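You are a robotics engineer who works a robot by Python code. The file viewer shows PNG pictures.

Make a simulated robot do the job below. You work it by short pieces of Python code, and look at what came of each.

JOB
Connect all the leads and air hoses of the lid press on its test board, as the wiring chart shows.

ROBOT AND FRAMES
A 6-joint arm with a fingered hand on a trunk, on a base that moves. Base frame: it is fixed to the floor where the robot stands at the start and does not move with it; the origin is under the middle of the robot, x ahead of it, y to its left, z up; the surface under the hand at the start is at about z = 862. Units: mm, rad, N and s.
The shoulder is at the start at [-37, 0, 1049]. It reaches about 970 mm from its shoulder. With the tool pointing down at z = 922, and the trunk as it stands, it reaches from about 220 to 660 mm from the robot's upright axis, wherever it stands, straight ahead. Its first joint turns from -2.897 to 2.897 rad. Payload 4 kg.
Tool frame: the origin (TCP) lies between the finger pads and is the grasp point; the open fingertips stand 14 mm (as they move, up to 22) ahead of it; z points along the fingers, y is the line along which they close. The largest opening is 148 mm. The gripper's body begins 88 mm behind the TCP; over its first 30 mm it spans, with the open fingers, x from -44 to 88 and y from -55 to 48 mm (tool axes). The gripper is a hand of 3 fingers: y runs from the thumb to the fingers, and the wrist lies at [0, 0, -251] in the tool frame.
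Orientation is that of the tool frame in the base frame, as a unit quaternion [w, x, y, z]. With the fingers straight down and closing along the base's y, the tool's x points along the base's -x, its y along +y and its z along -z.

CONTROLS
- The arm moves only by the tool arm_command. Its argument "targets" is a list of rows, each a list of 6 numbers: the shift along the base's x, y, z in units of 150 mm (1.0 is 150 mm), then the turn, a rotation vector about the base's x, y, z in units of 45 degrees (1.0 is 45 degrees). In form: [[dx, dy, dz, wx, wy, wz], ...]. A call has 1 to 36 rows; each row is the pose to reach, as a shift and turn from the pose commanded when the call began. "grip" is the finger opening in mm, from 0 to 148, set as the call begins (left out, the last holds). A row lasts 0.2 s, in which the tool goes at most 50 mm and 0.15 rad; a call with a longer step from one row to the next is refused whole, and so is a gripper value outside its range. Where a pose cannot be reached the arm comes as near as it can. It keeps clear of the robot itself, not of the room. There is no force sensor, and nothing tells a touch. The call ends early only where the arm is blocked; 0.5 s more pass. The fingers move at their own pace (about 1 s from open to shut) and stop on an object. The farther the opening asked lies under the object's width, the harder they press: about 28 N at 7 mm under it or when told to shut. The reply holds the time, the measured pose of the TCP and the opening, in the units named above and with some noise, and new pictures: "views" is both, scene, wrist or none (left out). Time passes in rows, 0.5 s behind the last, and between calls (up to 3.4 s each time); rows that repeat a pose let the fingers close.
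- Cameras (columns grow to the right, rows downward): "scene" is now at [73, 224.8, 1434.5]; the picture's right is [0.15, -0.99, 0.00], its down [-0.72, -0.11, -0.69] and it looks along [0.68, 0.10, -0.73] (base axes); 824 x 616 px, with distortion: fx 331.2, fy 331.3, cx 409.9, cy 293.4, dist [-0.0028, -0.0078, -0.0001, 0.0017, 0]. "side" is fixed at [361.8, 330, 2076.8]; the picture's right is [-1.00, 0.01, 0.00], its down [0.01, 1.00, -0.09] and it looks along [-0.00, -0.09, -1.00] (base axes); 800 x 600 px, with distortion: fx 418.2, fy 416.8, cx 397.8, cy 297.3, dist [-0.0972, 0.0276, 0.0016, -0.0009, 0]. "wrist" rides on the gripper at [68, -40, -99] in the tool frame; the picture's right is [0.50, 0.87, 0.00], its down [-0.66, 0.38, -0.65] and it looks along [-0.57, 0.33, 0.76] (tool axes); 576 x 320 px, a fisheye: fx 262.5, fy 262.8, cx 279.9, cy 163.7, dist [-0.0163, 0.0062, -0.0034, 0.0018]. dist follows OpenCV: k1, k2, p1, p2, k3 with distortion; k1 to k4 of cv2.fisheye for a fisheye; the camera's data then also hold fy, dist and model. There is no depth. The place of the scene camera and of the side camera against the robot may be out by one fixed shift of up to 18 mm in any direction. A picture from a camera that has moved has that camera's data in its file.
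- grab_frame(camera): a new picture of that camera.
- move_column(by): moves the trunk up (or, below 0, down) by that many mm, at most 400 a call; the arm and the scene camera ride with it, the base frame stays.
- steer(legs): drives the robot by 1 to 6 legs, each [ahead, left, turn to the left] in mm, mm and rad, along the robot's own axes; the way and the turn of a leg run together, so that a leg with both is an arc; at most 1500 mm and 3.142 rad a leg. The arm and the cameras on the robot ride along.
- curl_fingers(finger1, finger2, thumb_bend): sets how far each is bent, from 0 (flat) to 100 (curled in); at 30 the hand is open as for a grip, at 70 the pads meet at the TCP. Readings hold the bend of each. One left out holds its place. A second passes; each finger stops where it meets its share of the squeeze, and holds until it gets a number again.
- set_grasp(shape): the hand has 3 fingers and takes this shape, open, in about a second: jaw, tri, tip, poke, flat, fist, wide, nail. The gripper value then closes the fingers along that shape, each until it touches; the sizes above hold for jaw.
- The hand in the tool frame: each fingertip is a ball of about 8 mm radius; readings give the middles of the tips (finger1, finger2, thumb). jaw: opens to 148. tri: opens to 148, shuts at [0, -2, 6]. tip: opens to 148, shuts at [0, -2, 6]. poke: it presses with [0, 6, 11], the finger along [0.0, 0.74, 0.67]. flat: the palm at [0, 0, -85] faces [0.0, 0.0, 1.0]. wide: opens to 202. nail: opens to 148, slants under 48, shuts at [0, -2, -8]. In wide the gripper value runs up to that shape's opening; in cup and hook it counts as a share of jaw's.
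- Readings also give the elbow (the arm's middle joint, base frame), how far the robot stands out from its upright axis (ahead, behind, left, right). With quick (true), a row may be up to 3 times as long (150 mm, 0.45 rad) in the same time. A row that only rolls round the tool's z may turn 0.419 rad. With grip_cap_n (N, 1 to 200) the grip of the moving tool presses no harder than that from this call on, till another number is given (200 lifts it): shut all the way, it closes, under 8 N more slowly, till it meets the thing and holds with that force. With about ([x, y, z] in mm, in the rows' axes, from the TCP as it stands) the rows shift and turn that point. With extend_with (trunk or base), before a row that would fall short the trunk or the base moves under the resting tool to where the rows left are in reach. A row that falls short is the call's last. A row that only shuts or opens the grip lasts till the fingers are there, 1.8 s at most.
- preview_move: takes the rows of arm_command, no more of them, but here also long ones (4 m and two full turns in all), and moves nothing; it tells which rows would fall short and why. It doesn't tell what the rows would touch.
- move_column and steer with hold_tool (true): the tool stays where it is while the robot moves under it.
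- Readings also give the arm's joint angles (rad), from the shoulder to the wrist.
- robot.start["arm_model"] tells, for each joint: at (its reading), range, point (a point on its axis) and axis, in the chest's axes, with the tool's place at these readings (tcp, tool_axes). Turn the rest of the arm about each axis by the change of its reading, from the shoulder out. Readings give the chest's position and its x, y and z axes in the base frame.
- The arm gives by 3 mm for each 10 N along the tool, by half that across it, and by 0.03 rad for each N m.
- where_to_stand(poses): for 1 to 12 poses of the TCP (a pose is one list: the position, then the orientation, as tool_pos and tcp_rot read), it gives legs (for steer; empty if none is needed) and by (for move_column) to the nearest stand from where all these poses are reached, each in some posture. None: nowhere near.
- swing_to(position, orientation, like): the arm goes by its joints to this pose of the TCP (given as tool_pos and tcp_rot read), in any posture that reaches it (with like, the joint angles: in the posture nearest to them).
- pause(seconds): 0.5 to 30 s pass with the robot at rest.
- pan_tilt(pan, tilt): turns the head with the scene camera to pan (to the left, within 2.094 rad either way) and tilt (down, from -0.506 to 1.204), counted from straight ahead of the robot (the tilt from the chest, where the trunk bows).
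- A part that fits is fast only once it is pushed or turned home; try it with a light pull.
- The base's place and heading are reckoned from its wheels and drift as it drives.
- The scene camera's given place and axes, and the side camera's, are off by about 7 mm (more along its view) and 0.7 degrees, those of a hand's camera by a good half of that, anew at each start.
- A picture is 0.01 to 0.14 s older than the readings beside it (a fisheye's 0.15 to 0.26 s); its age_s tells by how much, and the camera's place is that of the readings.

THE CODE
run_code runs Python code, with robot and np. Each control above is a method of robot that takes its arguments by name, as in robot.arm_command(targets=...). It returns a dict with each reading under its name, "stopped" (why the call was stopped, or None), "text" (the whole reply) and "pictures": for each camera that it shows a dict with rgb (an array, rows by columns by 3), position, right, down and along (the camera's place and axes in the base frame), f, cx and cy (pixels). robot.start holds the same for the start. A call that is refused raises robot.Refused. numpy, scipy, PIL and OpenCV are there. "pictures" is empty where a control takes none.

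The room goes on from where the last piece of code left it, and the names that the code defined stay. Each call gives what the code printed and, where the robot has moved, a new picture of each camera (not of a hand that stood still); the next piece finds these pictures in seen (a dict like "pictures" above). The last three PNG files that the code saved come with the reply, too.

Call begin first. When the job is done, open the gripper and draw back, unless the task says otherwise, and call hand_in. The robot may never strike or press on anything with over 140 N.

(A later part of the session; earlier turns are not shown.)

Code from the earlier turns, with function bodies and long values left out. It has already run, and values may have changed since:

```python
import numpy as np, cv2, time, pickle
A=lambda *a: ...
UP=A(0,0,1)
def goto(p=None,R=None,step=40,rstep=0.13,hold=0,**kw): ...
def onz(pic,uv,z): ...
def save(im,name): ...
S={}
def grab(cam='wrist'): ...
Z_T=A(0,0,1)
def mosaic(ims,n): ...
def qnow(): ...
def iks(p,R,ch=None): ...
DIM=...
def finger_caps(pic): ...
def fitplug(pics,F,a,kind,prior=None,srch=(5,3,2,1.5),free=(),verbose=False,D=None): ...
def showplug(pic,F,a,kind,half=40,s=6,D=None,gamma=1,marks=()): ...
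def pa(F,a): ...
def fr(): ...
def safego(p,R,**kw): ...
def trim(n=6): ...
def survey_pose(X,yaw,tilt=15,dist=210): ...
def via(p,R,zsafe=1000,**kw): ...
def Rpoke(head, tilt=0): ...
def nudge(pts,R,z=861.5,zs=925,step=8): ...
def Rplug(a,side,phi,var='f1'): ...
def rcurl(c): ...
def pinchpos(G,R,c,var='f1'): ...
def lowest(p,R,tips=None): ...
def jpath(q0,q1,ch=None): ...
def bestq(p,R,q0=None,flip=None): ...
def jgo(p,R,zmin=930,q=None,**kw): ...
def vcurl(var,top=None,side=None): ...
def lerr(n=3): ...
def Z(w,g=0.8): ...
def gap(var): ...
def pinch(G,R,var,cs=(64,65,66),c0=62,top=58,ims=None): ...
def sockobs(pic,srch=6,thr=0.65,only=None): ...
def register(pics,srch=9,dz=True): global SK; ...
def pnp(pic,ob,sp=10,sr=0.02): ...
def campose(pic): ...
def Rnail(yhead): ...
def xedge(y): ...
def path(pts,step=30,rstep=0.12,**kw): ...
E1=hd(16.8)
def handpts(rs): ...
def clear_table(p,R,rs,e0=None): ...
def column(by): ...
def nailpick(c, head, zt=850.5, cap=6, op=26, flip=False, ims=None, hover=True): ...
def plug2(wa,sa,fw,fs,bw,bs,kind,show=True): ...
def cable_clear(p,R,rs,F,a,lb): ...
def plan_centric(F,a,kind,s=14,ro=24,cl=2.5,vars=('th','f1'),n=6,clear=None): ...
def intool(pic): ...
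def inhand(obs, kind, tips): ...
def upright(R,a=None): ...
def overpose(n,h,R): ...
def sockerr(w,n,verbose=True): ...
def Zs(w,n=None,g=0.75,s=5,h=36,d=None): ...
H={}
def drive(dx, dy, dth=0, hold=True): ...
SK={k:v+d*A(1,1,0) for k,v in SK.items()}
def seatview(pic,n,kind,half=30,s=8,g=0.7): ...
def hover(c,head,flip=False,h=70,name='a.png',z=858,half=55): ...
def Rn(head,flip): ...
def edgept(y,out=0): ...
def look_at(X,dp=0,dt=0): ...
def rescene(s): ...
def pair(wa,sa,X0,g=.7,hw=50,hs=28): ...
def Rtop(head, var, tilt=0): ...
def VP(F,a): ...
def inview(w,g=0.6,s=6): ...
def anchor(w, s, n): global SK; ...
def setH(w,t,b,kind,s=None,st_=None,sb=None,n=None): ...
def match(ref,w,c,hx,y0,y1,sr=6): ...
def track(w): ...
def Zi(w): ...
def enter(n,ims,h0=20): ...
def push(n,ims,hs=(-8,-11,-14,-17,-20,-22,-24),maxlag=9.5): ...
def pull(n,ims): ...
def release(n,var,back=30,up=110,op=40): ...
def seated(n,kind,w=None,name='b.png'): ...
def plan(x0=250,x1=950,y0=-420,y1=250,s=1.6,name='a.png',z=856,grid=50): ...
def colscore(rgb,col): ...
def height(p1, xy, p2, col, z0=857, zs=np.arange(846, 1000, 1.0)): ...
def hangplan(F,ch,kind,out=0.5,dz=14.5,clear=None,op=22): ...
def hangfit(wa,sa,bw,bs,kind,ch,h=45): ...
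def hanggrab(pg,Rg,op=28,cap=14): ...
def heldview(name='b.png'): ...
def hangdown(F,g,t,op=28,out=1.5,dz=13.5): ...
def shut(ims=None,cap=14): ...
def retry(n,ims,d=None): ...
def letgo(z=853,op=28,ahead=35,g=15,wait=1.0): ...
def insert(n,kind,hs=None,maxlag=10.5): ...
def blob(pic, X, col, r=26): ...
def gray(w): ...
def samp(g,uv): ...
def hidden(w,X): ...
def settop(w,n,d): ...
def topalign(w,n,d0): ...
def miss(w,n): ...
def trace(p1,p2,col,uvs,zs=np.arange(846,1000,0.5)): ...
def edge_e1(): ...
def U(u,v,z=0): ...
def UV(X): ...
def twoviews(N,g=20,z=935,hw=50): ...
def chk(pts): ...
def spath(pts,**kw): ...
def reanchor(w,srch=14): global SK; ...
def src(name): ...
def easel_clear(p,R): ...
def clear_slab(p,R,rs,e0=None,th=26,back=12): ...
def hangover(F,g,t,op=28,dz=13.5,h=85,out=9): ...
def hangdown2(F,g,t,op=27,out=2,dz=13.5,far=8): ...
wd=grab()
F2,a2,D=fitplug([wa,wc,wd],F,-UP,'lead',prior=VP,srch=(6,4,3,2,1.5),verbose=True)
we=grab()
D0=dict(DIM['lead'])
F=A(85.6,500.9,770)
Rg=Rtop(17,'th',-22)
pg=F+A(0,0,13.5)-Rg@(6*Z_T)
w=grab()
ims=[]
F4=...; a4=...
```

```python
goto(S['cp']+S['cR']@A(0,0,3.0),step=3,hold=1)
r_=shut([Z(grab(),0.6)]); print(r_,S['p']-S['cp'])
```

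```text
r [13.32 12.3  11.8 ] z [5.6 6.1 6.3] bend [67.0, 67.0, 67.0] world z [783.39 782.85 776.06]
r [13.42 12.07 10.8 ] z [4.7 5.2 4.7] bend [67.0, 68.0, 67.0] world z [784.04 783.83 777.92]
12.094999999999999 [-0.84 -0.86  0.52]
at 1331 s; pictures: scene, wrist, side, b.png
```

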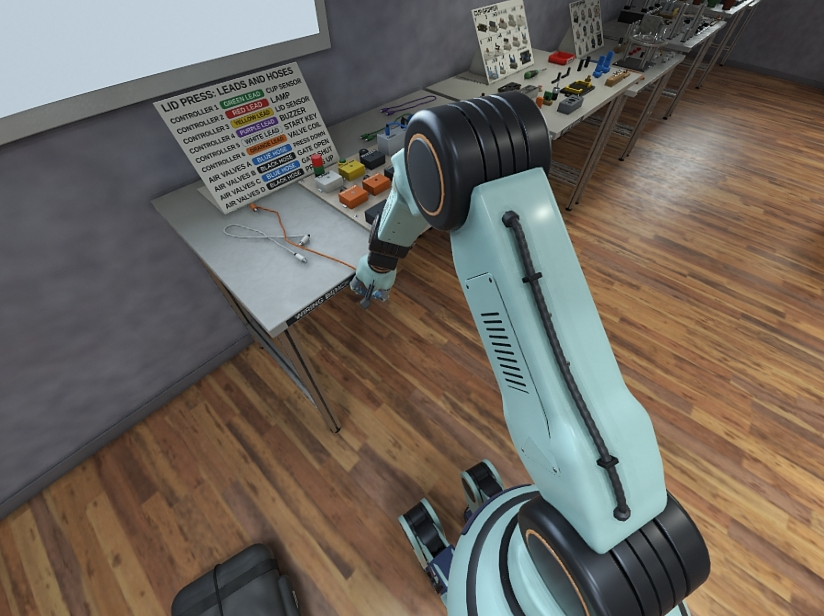

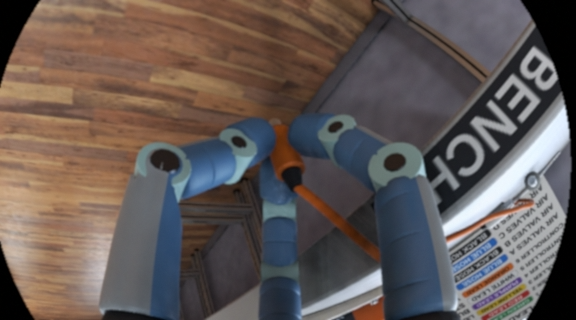

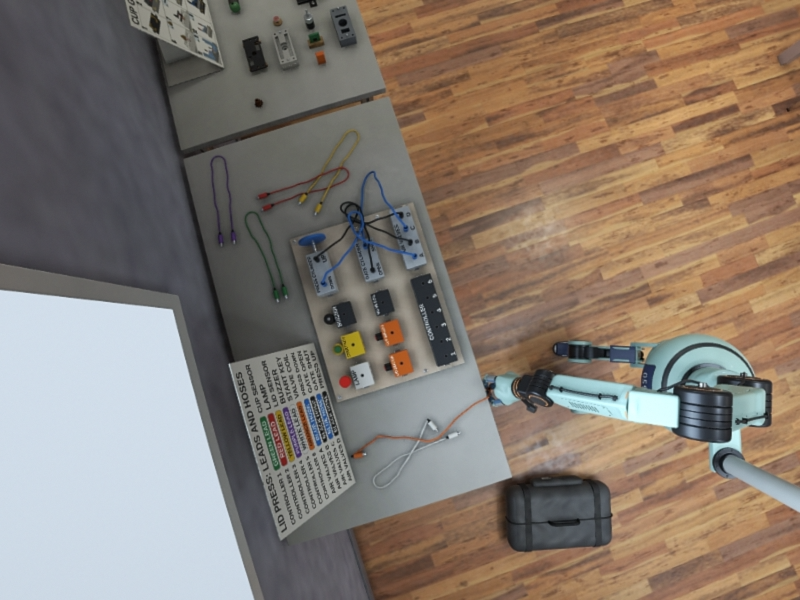

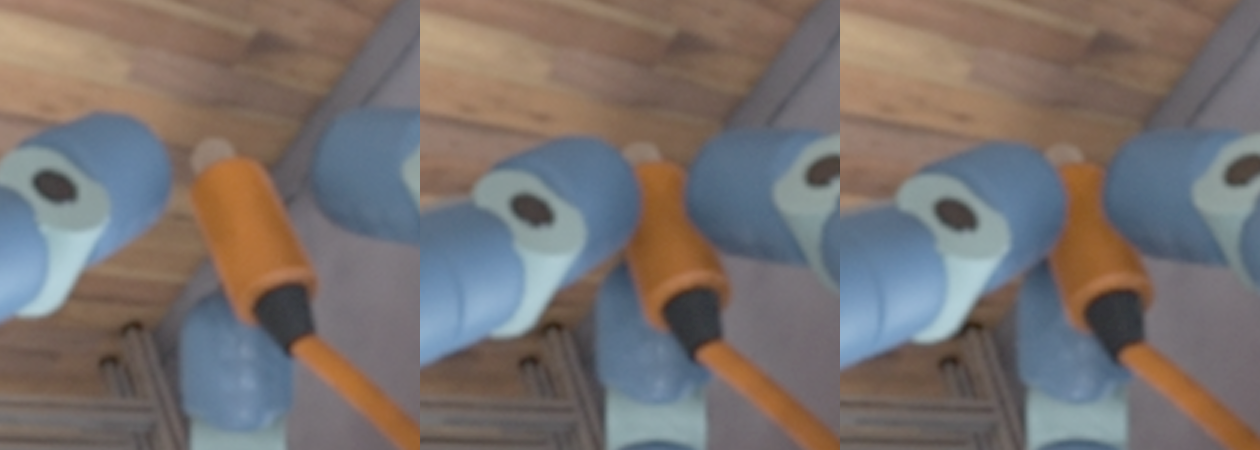

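```python
R=S['cR'].copy(); p=S['cp'].copy()
spath([(p-7*E1+A(0,0,15),R),(p-12*E1+A(0,0,60),R),(p-8*E1+A(0,0,130),R),(p+40*E1+A(0,0,230),R)],step=12); goto(hold=2); fr()
save(Z(grab(),0.6),'a.png')
print(robot.start['text'][:1500])
print({k:v for k,v in S['r'].items() if k not in('pictures','text')})
ax=A(S['r']['robot x, y, heading'][:2])+A(-37,0)
for rad in (480,560,620,680):
    print(rad,[np.round(sorted(iks(A(ax[0]+rad,ax[1],z),Rtop(17,'th',-23)) or [np.zeros(6)],key=lambda q:abs(q[3]))[0],2) for z in (600,680,760)])
for rad in (280,400,500,575):
    print(rad,[np.round(sorted(iks(A(ax[0]+rad,ax[1],z),Rtop(17,'th',-23)) or [np.zeros(6)],key=lambda q:abs(q[3]))[0],2) for z in (1270,1370)])
```

```text
r [13.42 12.51 10.8 ] z [4.7 4.8 4.7] bend [68.0, 68.0, 67.0] world z [1015.24 1014.7  1009.12]
clock: 0.0
tool_pos: [344.4, 29.2, 1145.9]
tcp_rot: [0.0, 0.0, 1.0, 0.0]
grip_width: 147.9
shape: jaw
bend: [30.0, 30.0, 30.0]
fingertips: [[71.0, 40.8, 6.4], [-71.1, 40.6, 6.4], [0.0, -81.8, 5.8]]
joint angles: [-0.087, -0.185, 0.0, 1.759, -0.016, 1.388, -1.482]
elbow: [-3.4, -1.8, 1422.9]
trunk travel left (down, up): [-200.0, 117.0]
robot x, y, heading: [-1.7, -0.2, -0.0]
stands out: [427.0, 309.0, 333.0, 260.0]
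chest position: [-67.1, 0.0, 1054.1]
chest axes: [[0.9839, 0.0, -0.1789], [0.0, 1.0, 0.0], [0.1789, 0.0, 0.9839]]
head pan, tilt: [0.152, 0.813]
{'stopped': None, 'clock': 1336.0, 'tool_pos': [121.7, 510.8, 1017.5], 'tcp_rot': [0.113, 0.583, 0.79, 0.152], 'grip_width': 10.8, 'shape': 'jaw', 'bend': [68.0, 68.0, 67.0], 'fingertips': [[12.2, 5.7, 4.7], [-11.9, 4.4, 4.8], [-0.2, -10.8, 4.7]], 'joint angles': [0.063, 0.356, 0.0, 1.436, 0.194, 0.817, -0.468], 'elbow': [-300.0, 503.4, 1349.3], "joints allow a turn about the tool's z of": [3.491, -2.443], 'trunk travel left (down, up)': [-199.0, 118.0], 'robot x, y, heading': [-485.0, 515.8, 0.0], 'stands out': [642.0, 309.0, 357.0, 260.0], 'chest position': [-553.1, 516.6, 1052.7], 'chest axes': [[0.9838, -0.0009, -0.1794], [0.0009, 1.0, 0.0], [0.1794, -0.0002, 0.9838]], 'head pan, tilt': [-0.522, 0.887]}
480 [array([ 0.07,  0.94,  2.03, -0.39, -0.41,  0.02]), array([ 0.07,  0.72,  2.14, -0.51, -0.32,  0.16]), array([ 0.07,  0.5 ,  2.21, -0.92, -0.19,  0.57])]
560 [array([ 0.06,  0.98,  1.77, -0.72, -0.22,  0.39]), array([ 0.06,  0.78,  1.87, -1.1 , -0.16,  0.76]), array([ 0.06,  0.59,  1.93,  1.22,  0.16, -1.54])]
620 [array([ 0.05,  1.05,  1.53, -1.57, -0.14,  1.25]), array([ 0.05,  0.86,  1.64,  1.08,  0.16, -1.4 ]), array([ 0.05,  0.69,  1.7 ,  0.65,  0.24, -0.96])]
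680 [array([ 0.05,  1.14,  1.26,  0.66,  0.23, -0.96]), array([ 0.05,  0.96,  1.38,  0.53,  0.28, -0.83]), array([ 0.05,  0.8 ,  1.44,  0.4 ,  0.37, -0.69])]
280 [array([ 0.27, -0.66,  1.86,  0.26,  1.43, -0.55]), array([ 0.33, -0.55,  1.47,  0.29,  1.7 , -0.52])]
400 [array([ 0.13, -0.36,  1.63,  0.19,  1.32, -0.43]), array([ 0.14, -0.25,  1.22,  0.19,  1.63, -0.39])]
500 [array([ 0.09, -0.09,  1.35,  0.17,  1.33, -0.39]), array([ 0.1 ,  0.05,  0.84,  0.17,  1.69, -0.34])]
575 [array([ 0.07,  0.14,  1.04,  0.16,  1.41, -0.36]), array([0., 0., 0., 0., 0., 0.])]
at 1336 s; pictures: scene, wrist, side, a.png
```

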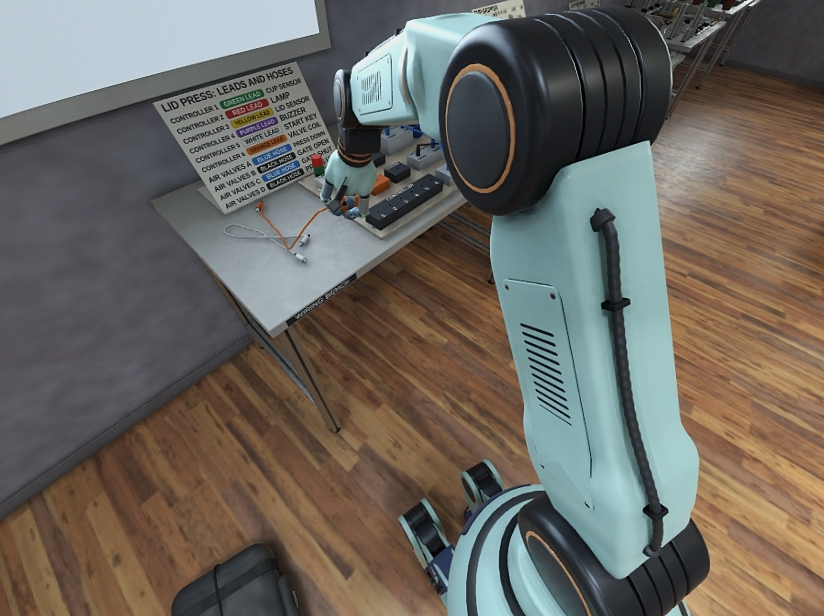

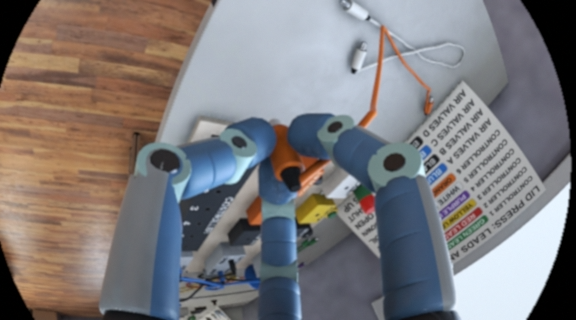

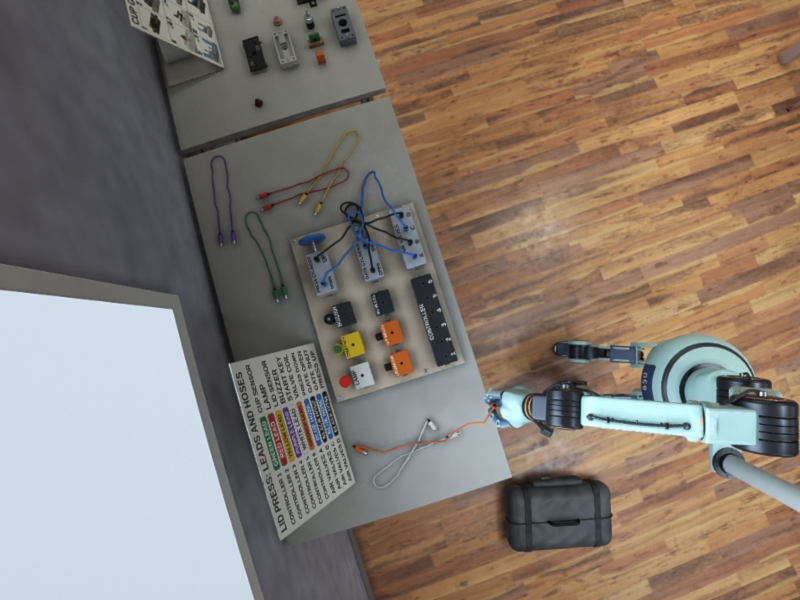

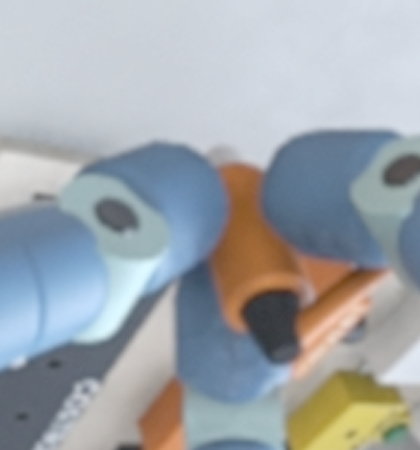

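```python
R=S['cR'].copy()
spath([(A(130,512,1100),R)],step=20)
drive(190,-40)
spath([(A(290,545,1180),R)],step=20)
drive(190,-25)
spath([(A(365,560,1260),R),(A(350,550,1330),R),(A(340,540,1370),R)],step=12); goto(hold=3); fr()
s=grab('scene'); save(s['rgb'],'a.png')
```

```text
[-299.2, 477.7, -0.007] [131.7, 510.2, 1101.0] [-0.024, -0.173, 0.0, 1.932, 0.129, 0.838, -0.347]
[-111.0, 451.5, -0.001] [283.8, 543.5, 1180.6] [-0.237, -0.272, 0.0, 1.81, -0.019, 1.047, -0.068]
r [13.42 11.66 10.8 ] z [4.7 4.6 4.7] bend [67.0, 69.0, 67.0] world z [1367.63 1367.21 1361.5 ]
at 1355 s; pictures: scene, wrist, side, a.png
```

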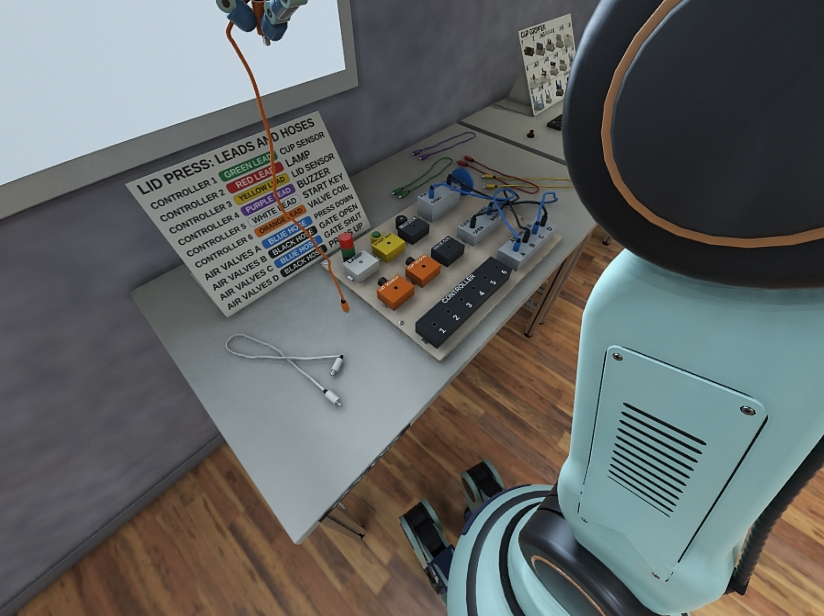

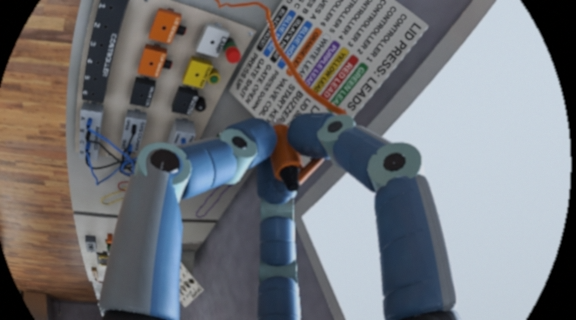

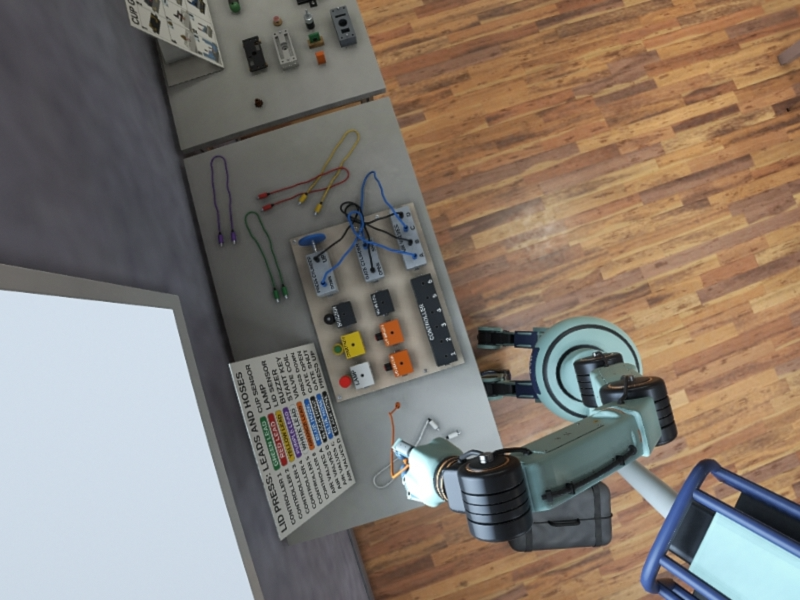

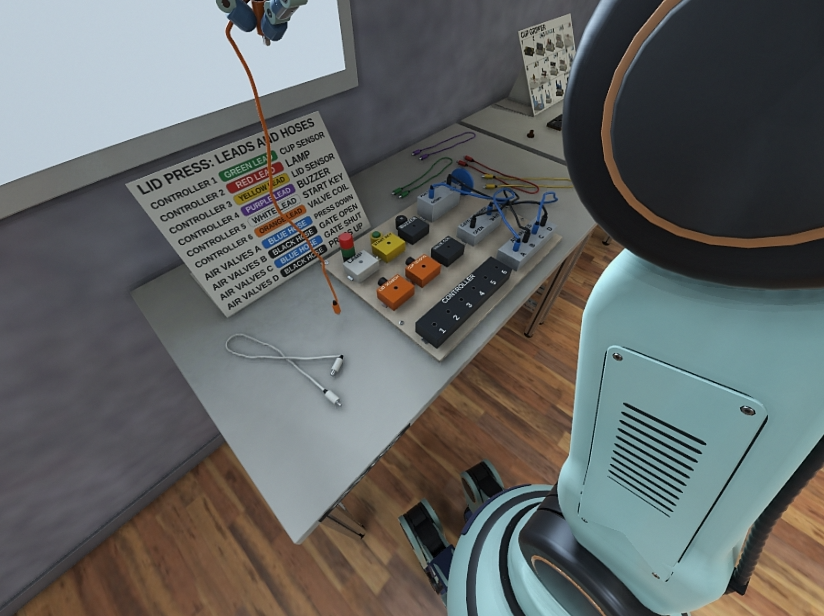

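```python
R=S['cR'].copy()
spath([(A(200,490,1380),R)],step=14)
drive(-170,0,hold=False)
print(UV(S['p']))
drive(105,-310,hold=False)
print(UV(S['p']))
spath([(U(-55,135,1370),R),(U(-40,135,1250),R)],step=16); goto(hold=3); fr()
s=grab('scene'); save(s['rgb'],'a.png')
```

```text
[-284.8, 452.7, -0.012] [29.2, 490.5, 1379.5] [-0.077, -0.367, 0.0, 1.29, 0.068, 1.663, -0.208]
[ -74.7  461.1 1379.5]
[-178.3, 147.8, -0.007] [132.9, 185.4, 1380.3] [-0.077, -0.367, 0.0, 1.29, 0.07, 1.665, -0.208]
[ -63.6  139.1 1380.3]
r [13.42 11.66 10.8 ] z [4.7 4.6 4.7] bend [67.0, 69.0, 67.0] world z [1247.17 1246.68 1241.  ]
at 1370 s; pictures: scene, wrist, side, a.png
```

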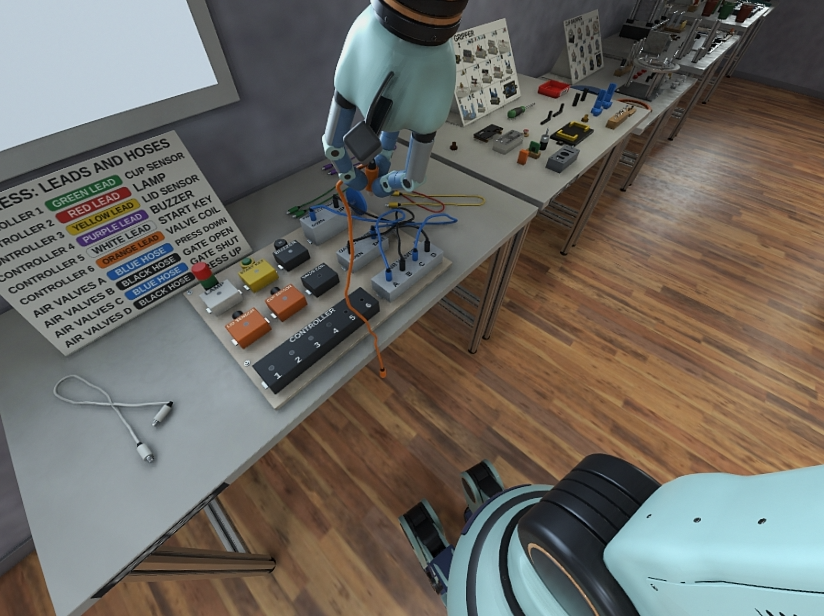

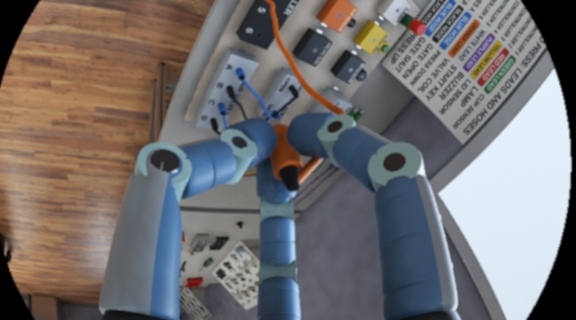

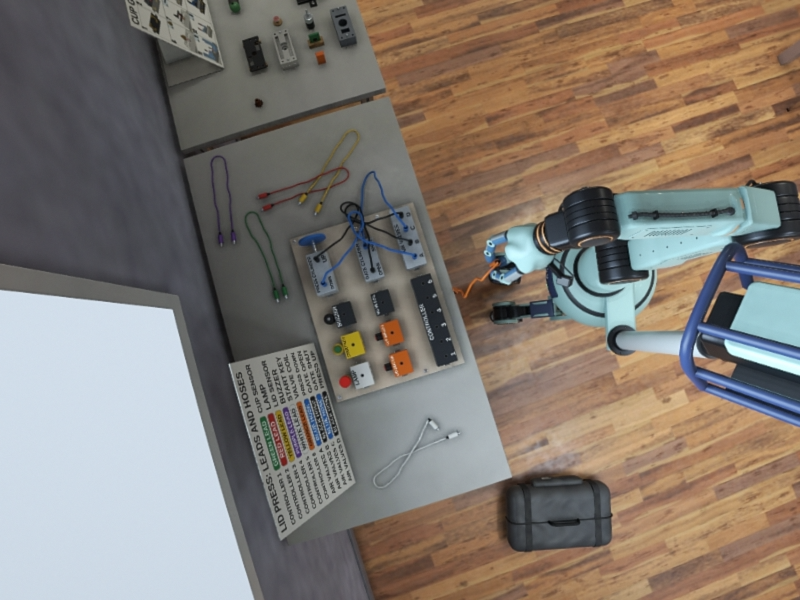

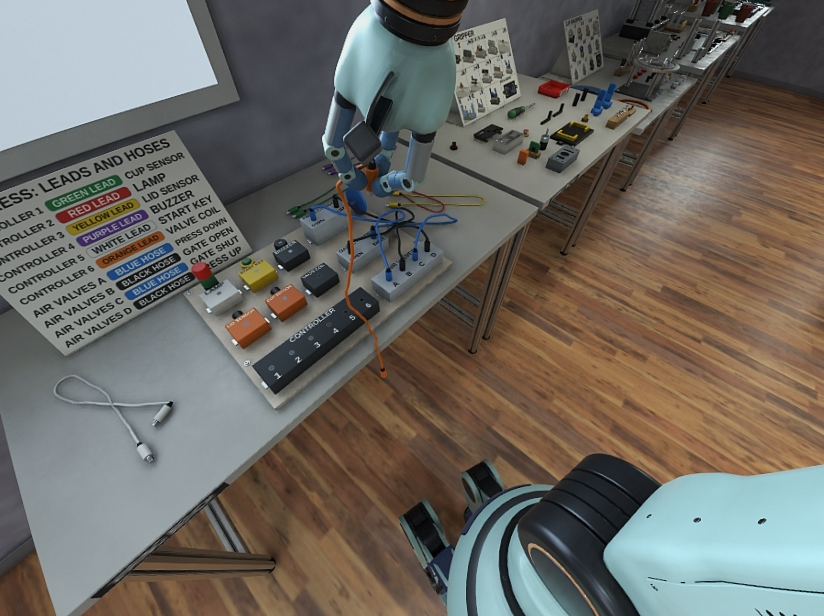

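```python
spath([(U(-35,135,1130),Rtop(17,'th',-15)),(U(-25,135,1130),Rtop(-60,'th',-12)),(U(0,135,1120),Rtop(-140,'th',-12)),(U(120,125,1070),Rtop(-145,'th',-14))],step=18)
print(qnow())
drive(135,90)
n='COIL'
spath([(SK[n]+A(0,0,85),Rtop(-148,'th',-14))],step=16); goto(hold=3); print(qnow()); fr()
w,s=heldview('a.png')
```

```text
[-0.22  0.42  1.16 -0.13  1.61  2.75]
[-45.1, 236.7, -0.007] [310.1, 224.4, 1067.6] [-0.061, 0.012, 0.0, 1.77, -0.14, 1.388, 2.623]
[-0.07  0.33  1.56 -0.13  1.28  2.7 ]
r [13.42 10.95 10.8 ] z [4.7 4.3 4.7] bend [67.0, 69.0, 67.0] world z [974.83 974.37 970.88]
scene pnp 11 [-4.08 -2.96  2.6   0.25  1.98  2.45] 0.06
at 1388 s; pictures: scene, wrist, side, a.png
```

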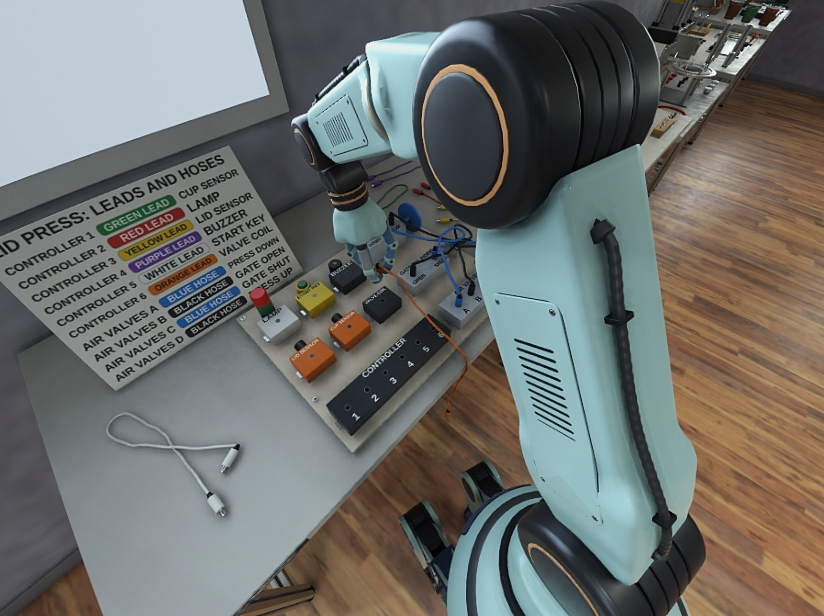

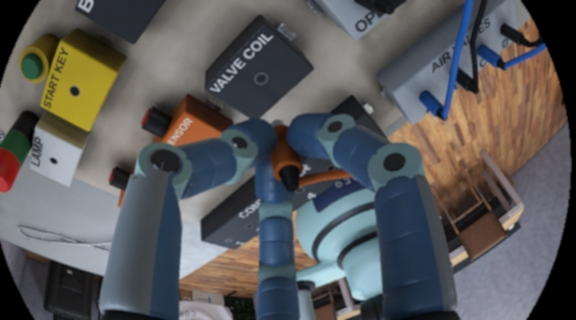

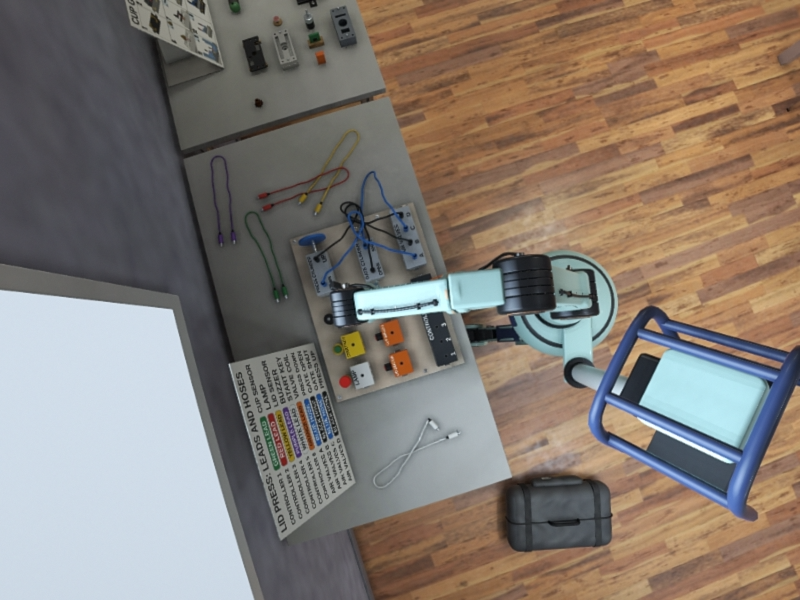

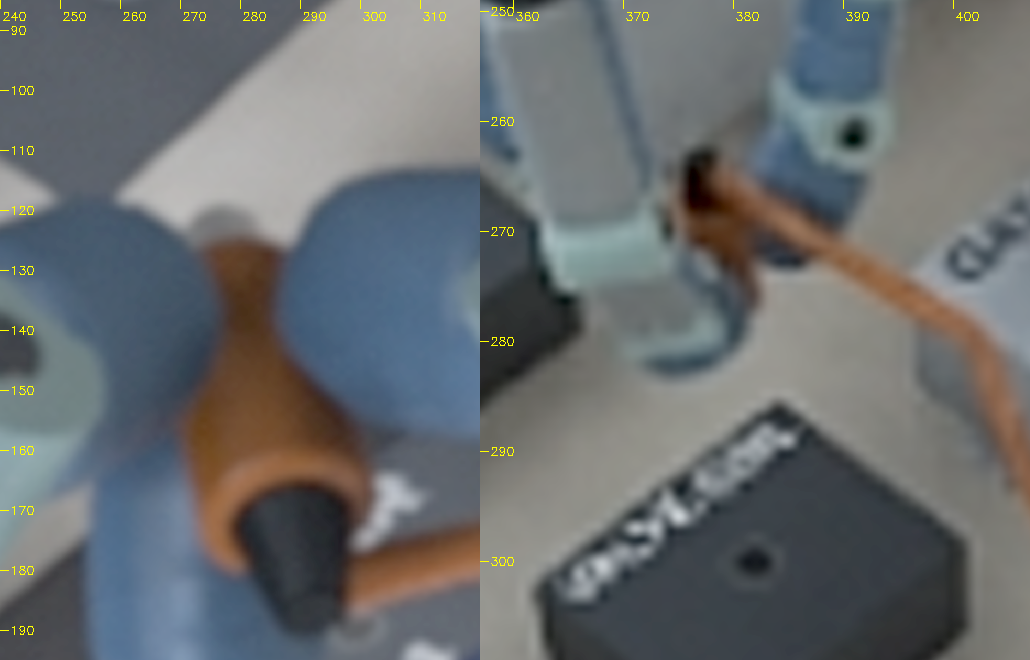

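```python
safego(SK[n]+A(0,0,85),Rtop(-100,'th',-14),step=15,hold=3)
w,s=heldview('a.png'); print(src('anchor')[1])
```

```text
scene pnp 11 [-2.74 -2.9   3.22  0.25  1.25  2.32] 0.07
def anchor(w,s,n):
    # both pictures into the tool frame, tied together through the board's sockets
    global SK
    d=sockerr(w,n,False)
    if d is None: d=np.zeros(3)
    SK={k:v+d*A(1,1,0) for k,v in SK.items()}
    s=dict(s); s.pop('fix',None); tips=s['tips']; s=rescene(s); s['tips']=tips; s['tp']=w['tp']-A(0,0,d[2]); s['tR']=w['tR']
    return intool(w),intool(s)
at 1390 s; pictures: scene, wrist, side, a.png
```

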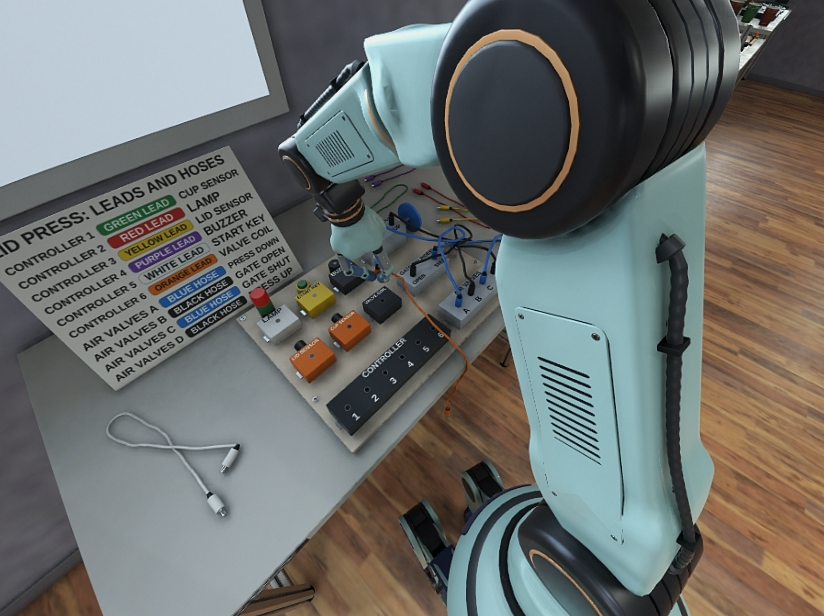

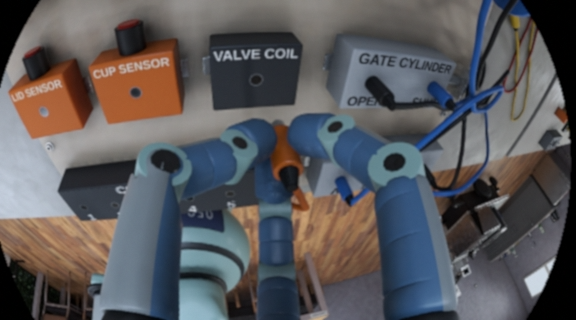

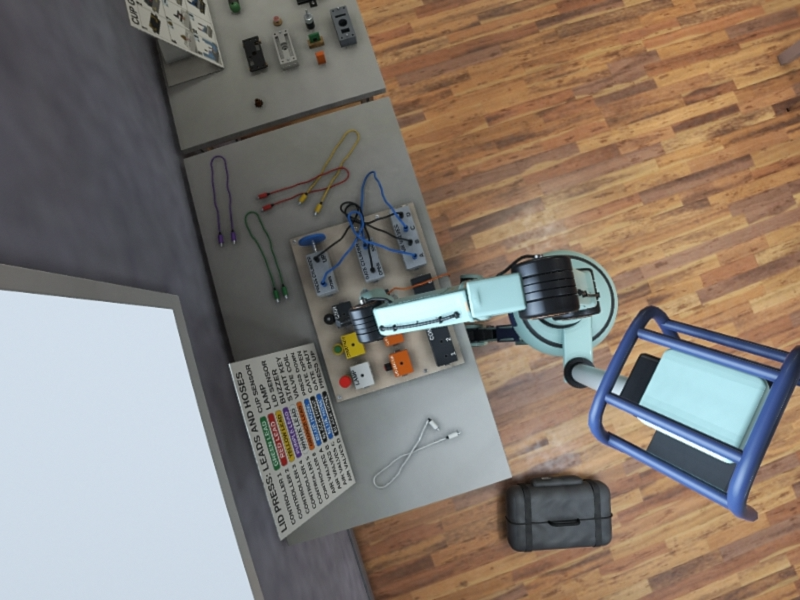

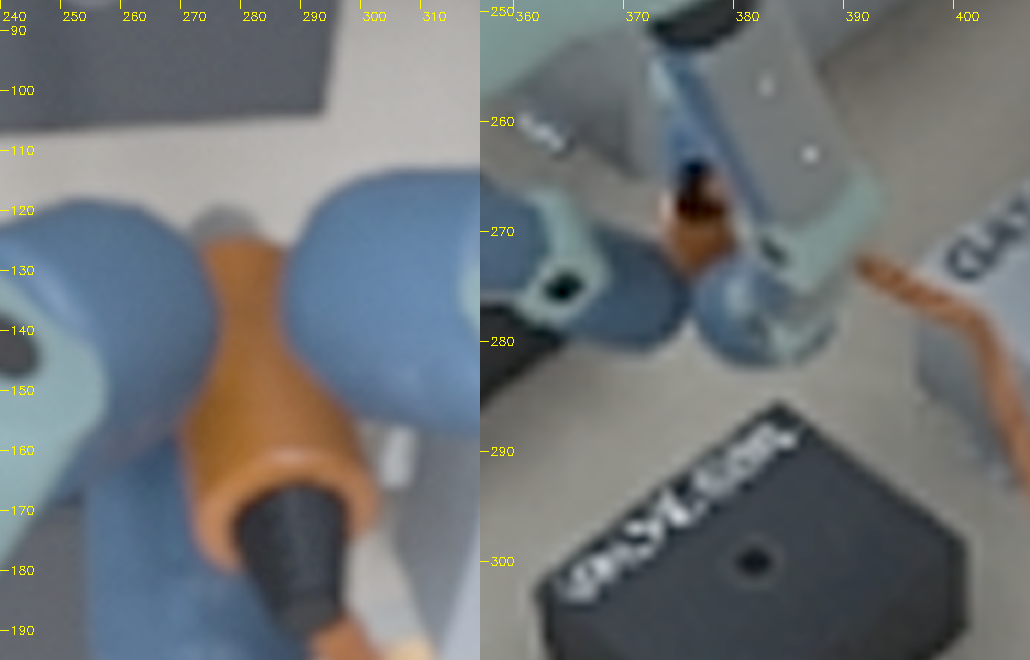

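```python
reanchor(w); H.pop('top',None); H.pop('d',None)
setH(w,(277.7,125.8),(287.5,172),'lead',s,None,(377,268.6),n)
wi=intool(w)
Ft=H['T']-H['a']*12
F5,a5,_=fitplug([wi],Ft,H['a'],'lead',srch=(2,1.5,1.5),verbose=True); print(F5+12*a5,a5,H['T'],H['a'])
save(np.hstack([showplug(wi,Ft,H['a'],'lead',half=45,s=7,gamma=0.7),showplug(wi,F5,a5,'lead',half=45,s=7,gamma=0.7)]),'a.png')
```

```text
reanchor ['C1', 'C5', 'LID', 'CUP', 'COIL'] [-6.33 -2.03  0.  ]
scene pnp 11 [ 0.68 -0.39  0.42 -0.01  1.57  2.19] 0.07
tip [ 1.08 -2.03 24.67] back [ 0.12  3.67 -7.99] axis [ 0.03 -0.17  0.98] tilt 10.0 cost 2.6 sd [0.61 0.46 0.85]
cost 3.0 n 25 {}
[ 1.64 -3.69 27.72] [ 0.   -0.19  0.98] [ 1.19 -2.69 28.41] [ 0.03 -0.17  0.98]
at 1390 s; pictures: a.png
```

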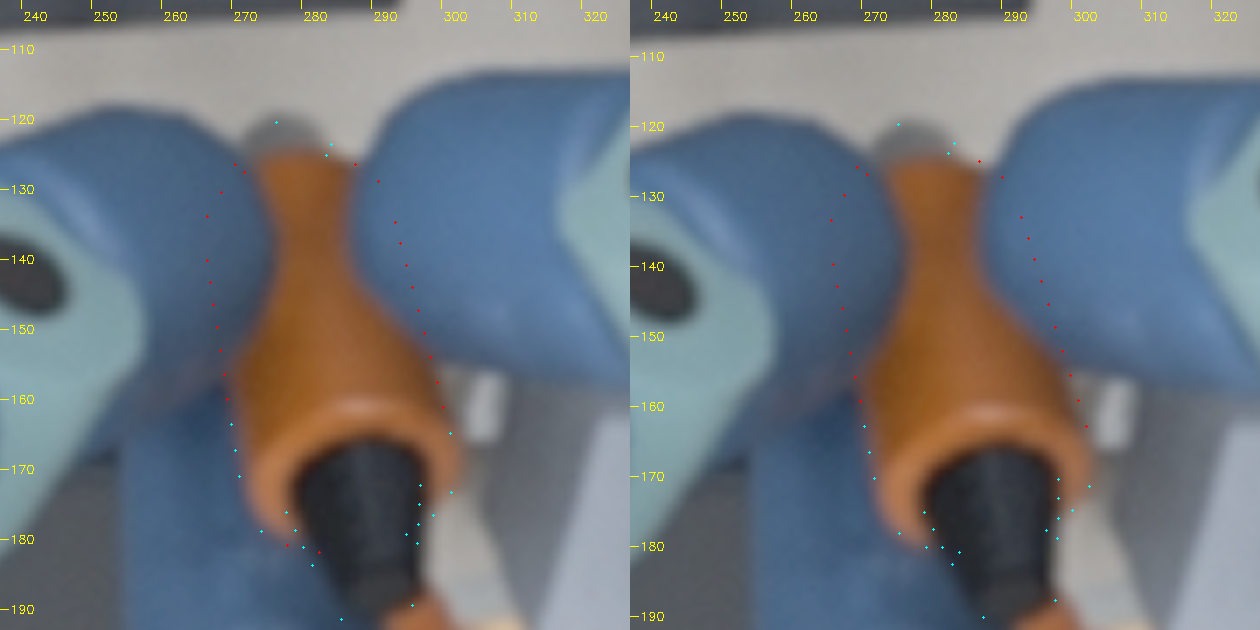

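```python
safego(SK[n]+A(0,0,75),Rtop(-146,'th',-10),step=15,hold=2)
ims=[]; H.pop('z0',None); ok=enter(n,ims); print(ok); save(mosaic(ims,len(ims)),'a.png')
```

```text
track [ 0.25 -0.25] 0.77 [ 0.75 -0.25] 0.92
miss [  0.23  -0.21 -20.37]
track [ 1.25 -0.5 ] 0.81 [1.25 0.  ] 0.92
miss [  0.16  -0.33 -11.07]
miss [ 0.13  0.34 -4.51]
at -5: miss [0.07 0.32 4.1 ] lag 1.1 back moved [1.25 1.  ] 0.92
True
at 1401 s; pictures: scene, wrist, side, a.png
```

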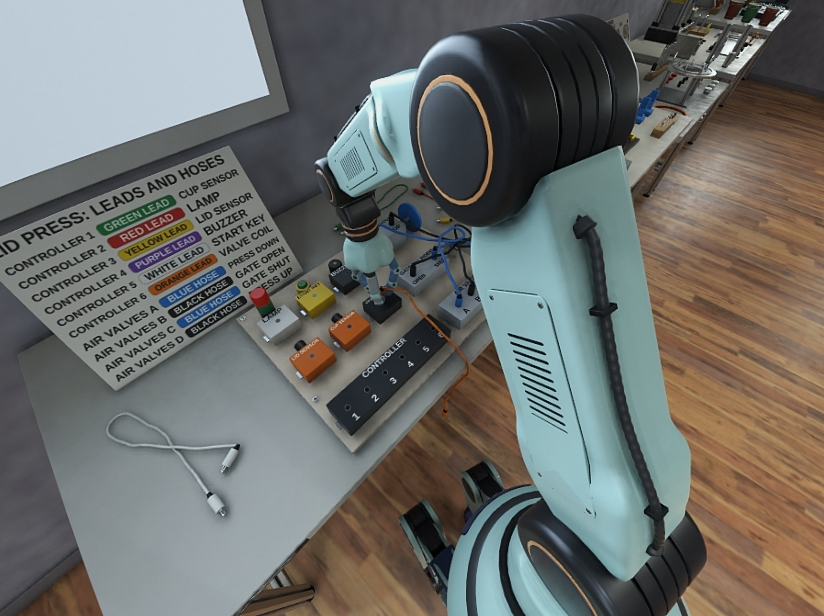

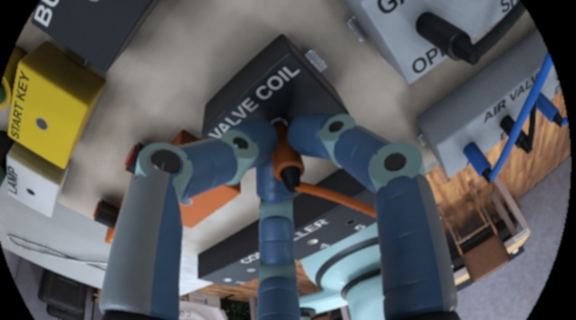

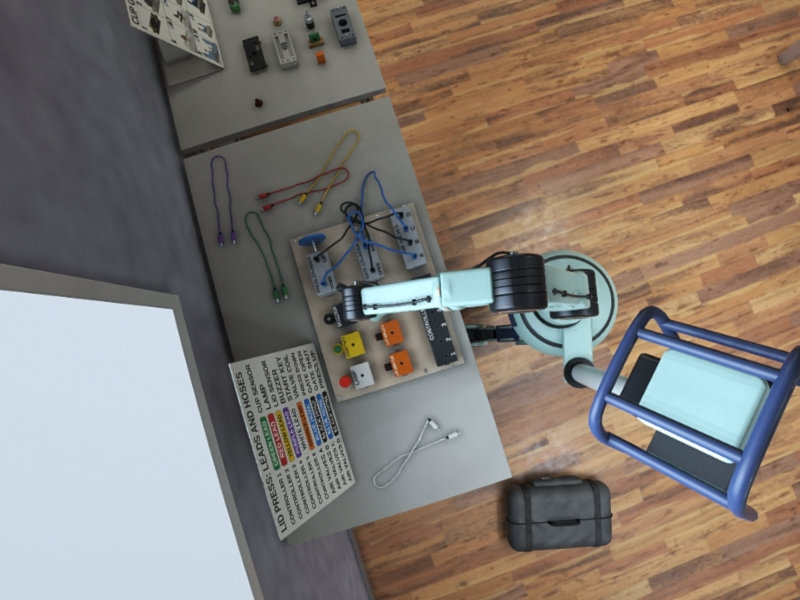

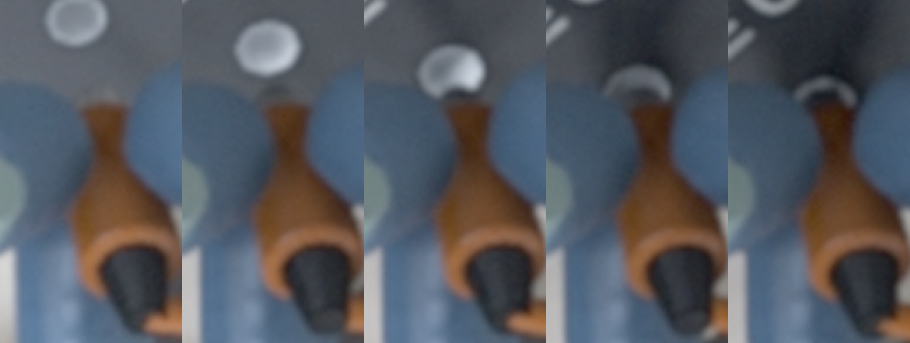

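```python
ims=[]; push(n,ims,hs=(-7,-9,-11,-13,-15,-17,-19,-21,-23),maxlag=9.5); fr(); pull(n,ims); save(mosaic(ims,len(ims)),'a.png')
```

```text
-7 lag 1.7 hand depth 5.3 slip [1.25 1.25] 0.92
-9 lag 2.4 hand depth 6.7 slip [1.25 1.5 ] 0.92
-11 lag 2.2 hand depth 8.2 slip [1.5  1.25] 0.93
-13 lag 4.2 hand depth 8.8 slip [1.5 2. ] 0.92
-15 lag 3.7 hand depth 11.6 slip [1.75 2.  ] 0.93
-17 lag 3.6 hand depth 13.6 slip [2. 2.] 0.92
-19 lag 5.3 hand depth 14.0 slip [1.5  2.75] 0.93
-21 lag 6.8 hand depth 14.4 slip [1.75 3.75] 0.93
-23 lag 8.4 hand depth 14.8 slip [3.25 4.5 ] 0.93
r [14.32 10.47  9.2 ] z [4.2 4.6 4.4] bend [67.0, 69.0, 68.0] world z [902.69 902.53 900.24]
pull 0.5 lag 0.1 hand depth 14.2
pull 3.0 lag -1.0 hand depth 13.0
pull 0.5 lag 1.1 hand depth 13.4
at 1409 s; pictures: scene, wrist, side, a.png
```

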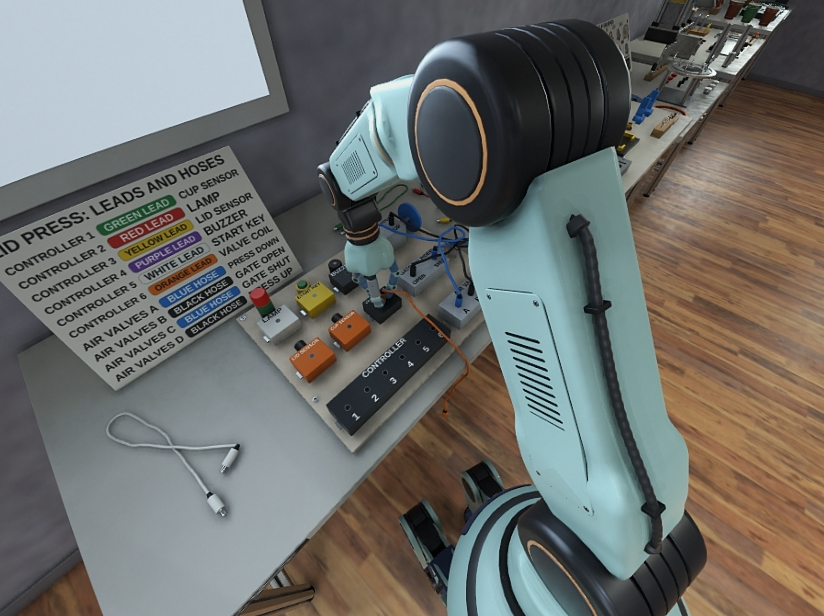

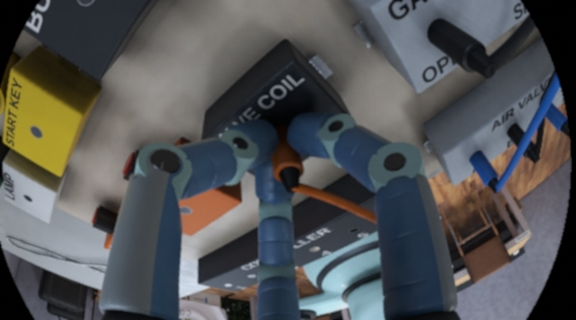

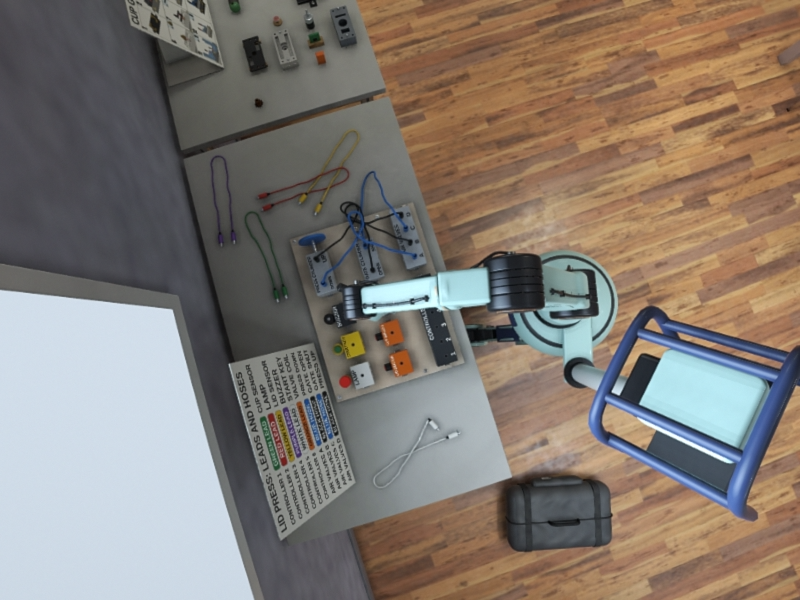

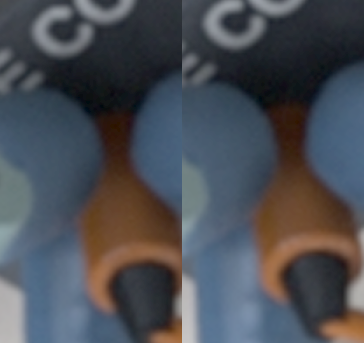

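```python
release(n,'th',back=0,up=62,op=30); goto(grip=90,hold=4); seated(n,'lead')
```

```text
scene pnp 9 [-0.38 -0.18 -0.03  0.12  2.13  2.28] 0.05
COIL front face above the top: -0.1 mm
at 1415 s; pictures: scene, wrist, side, b.png
```

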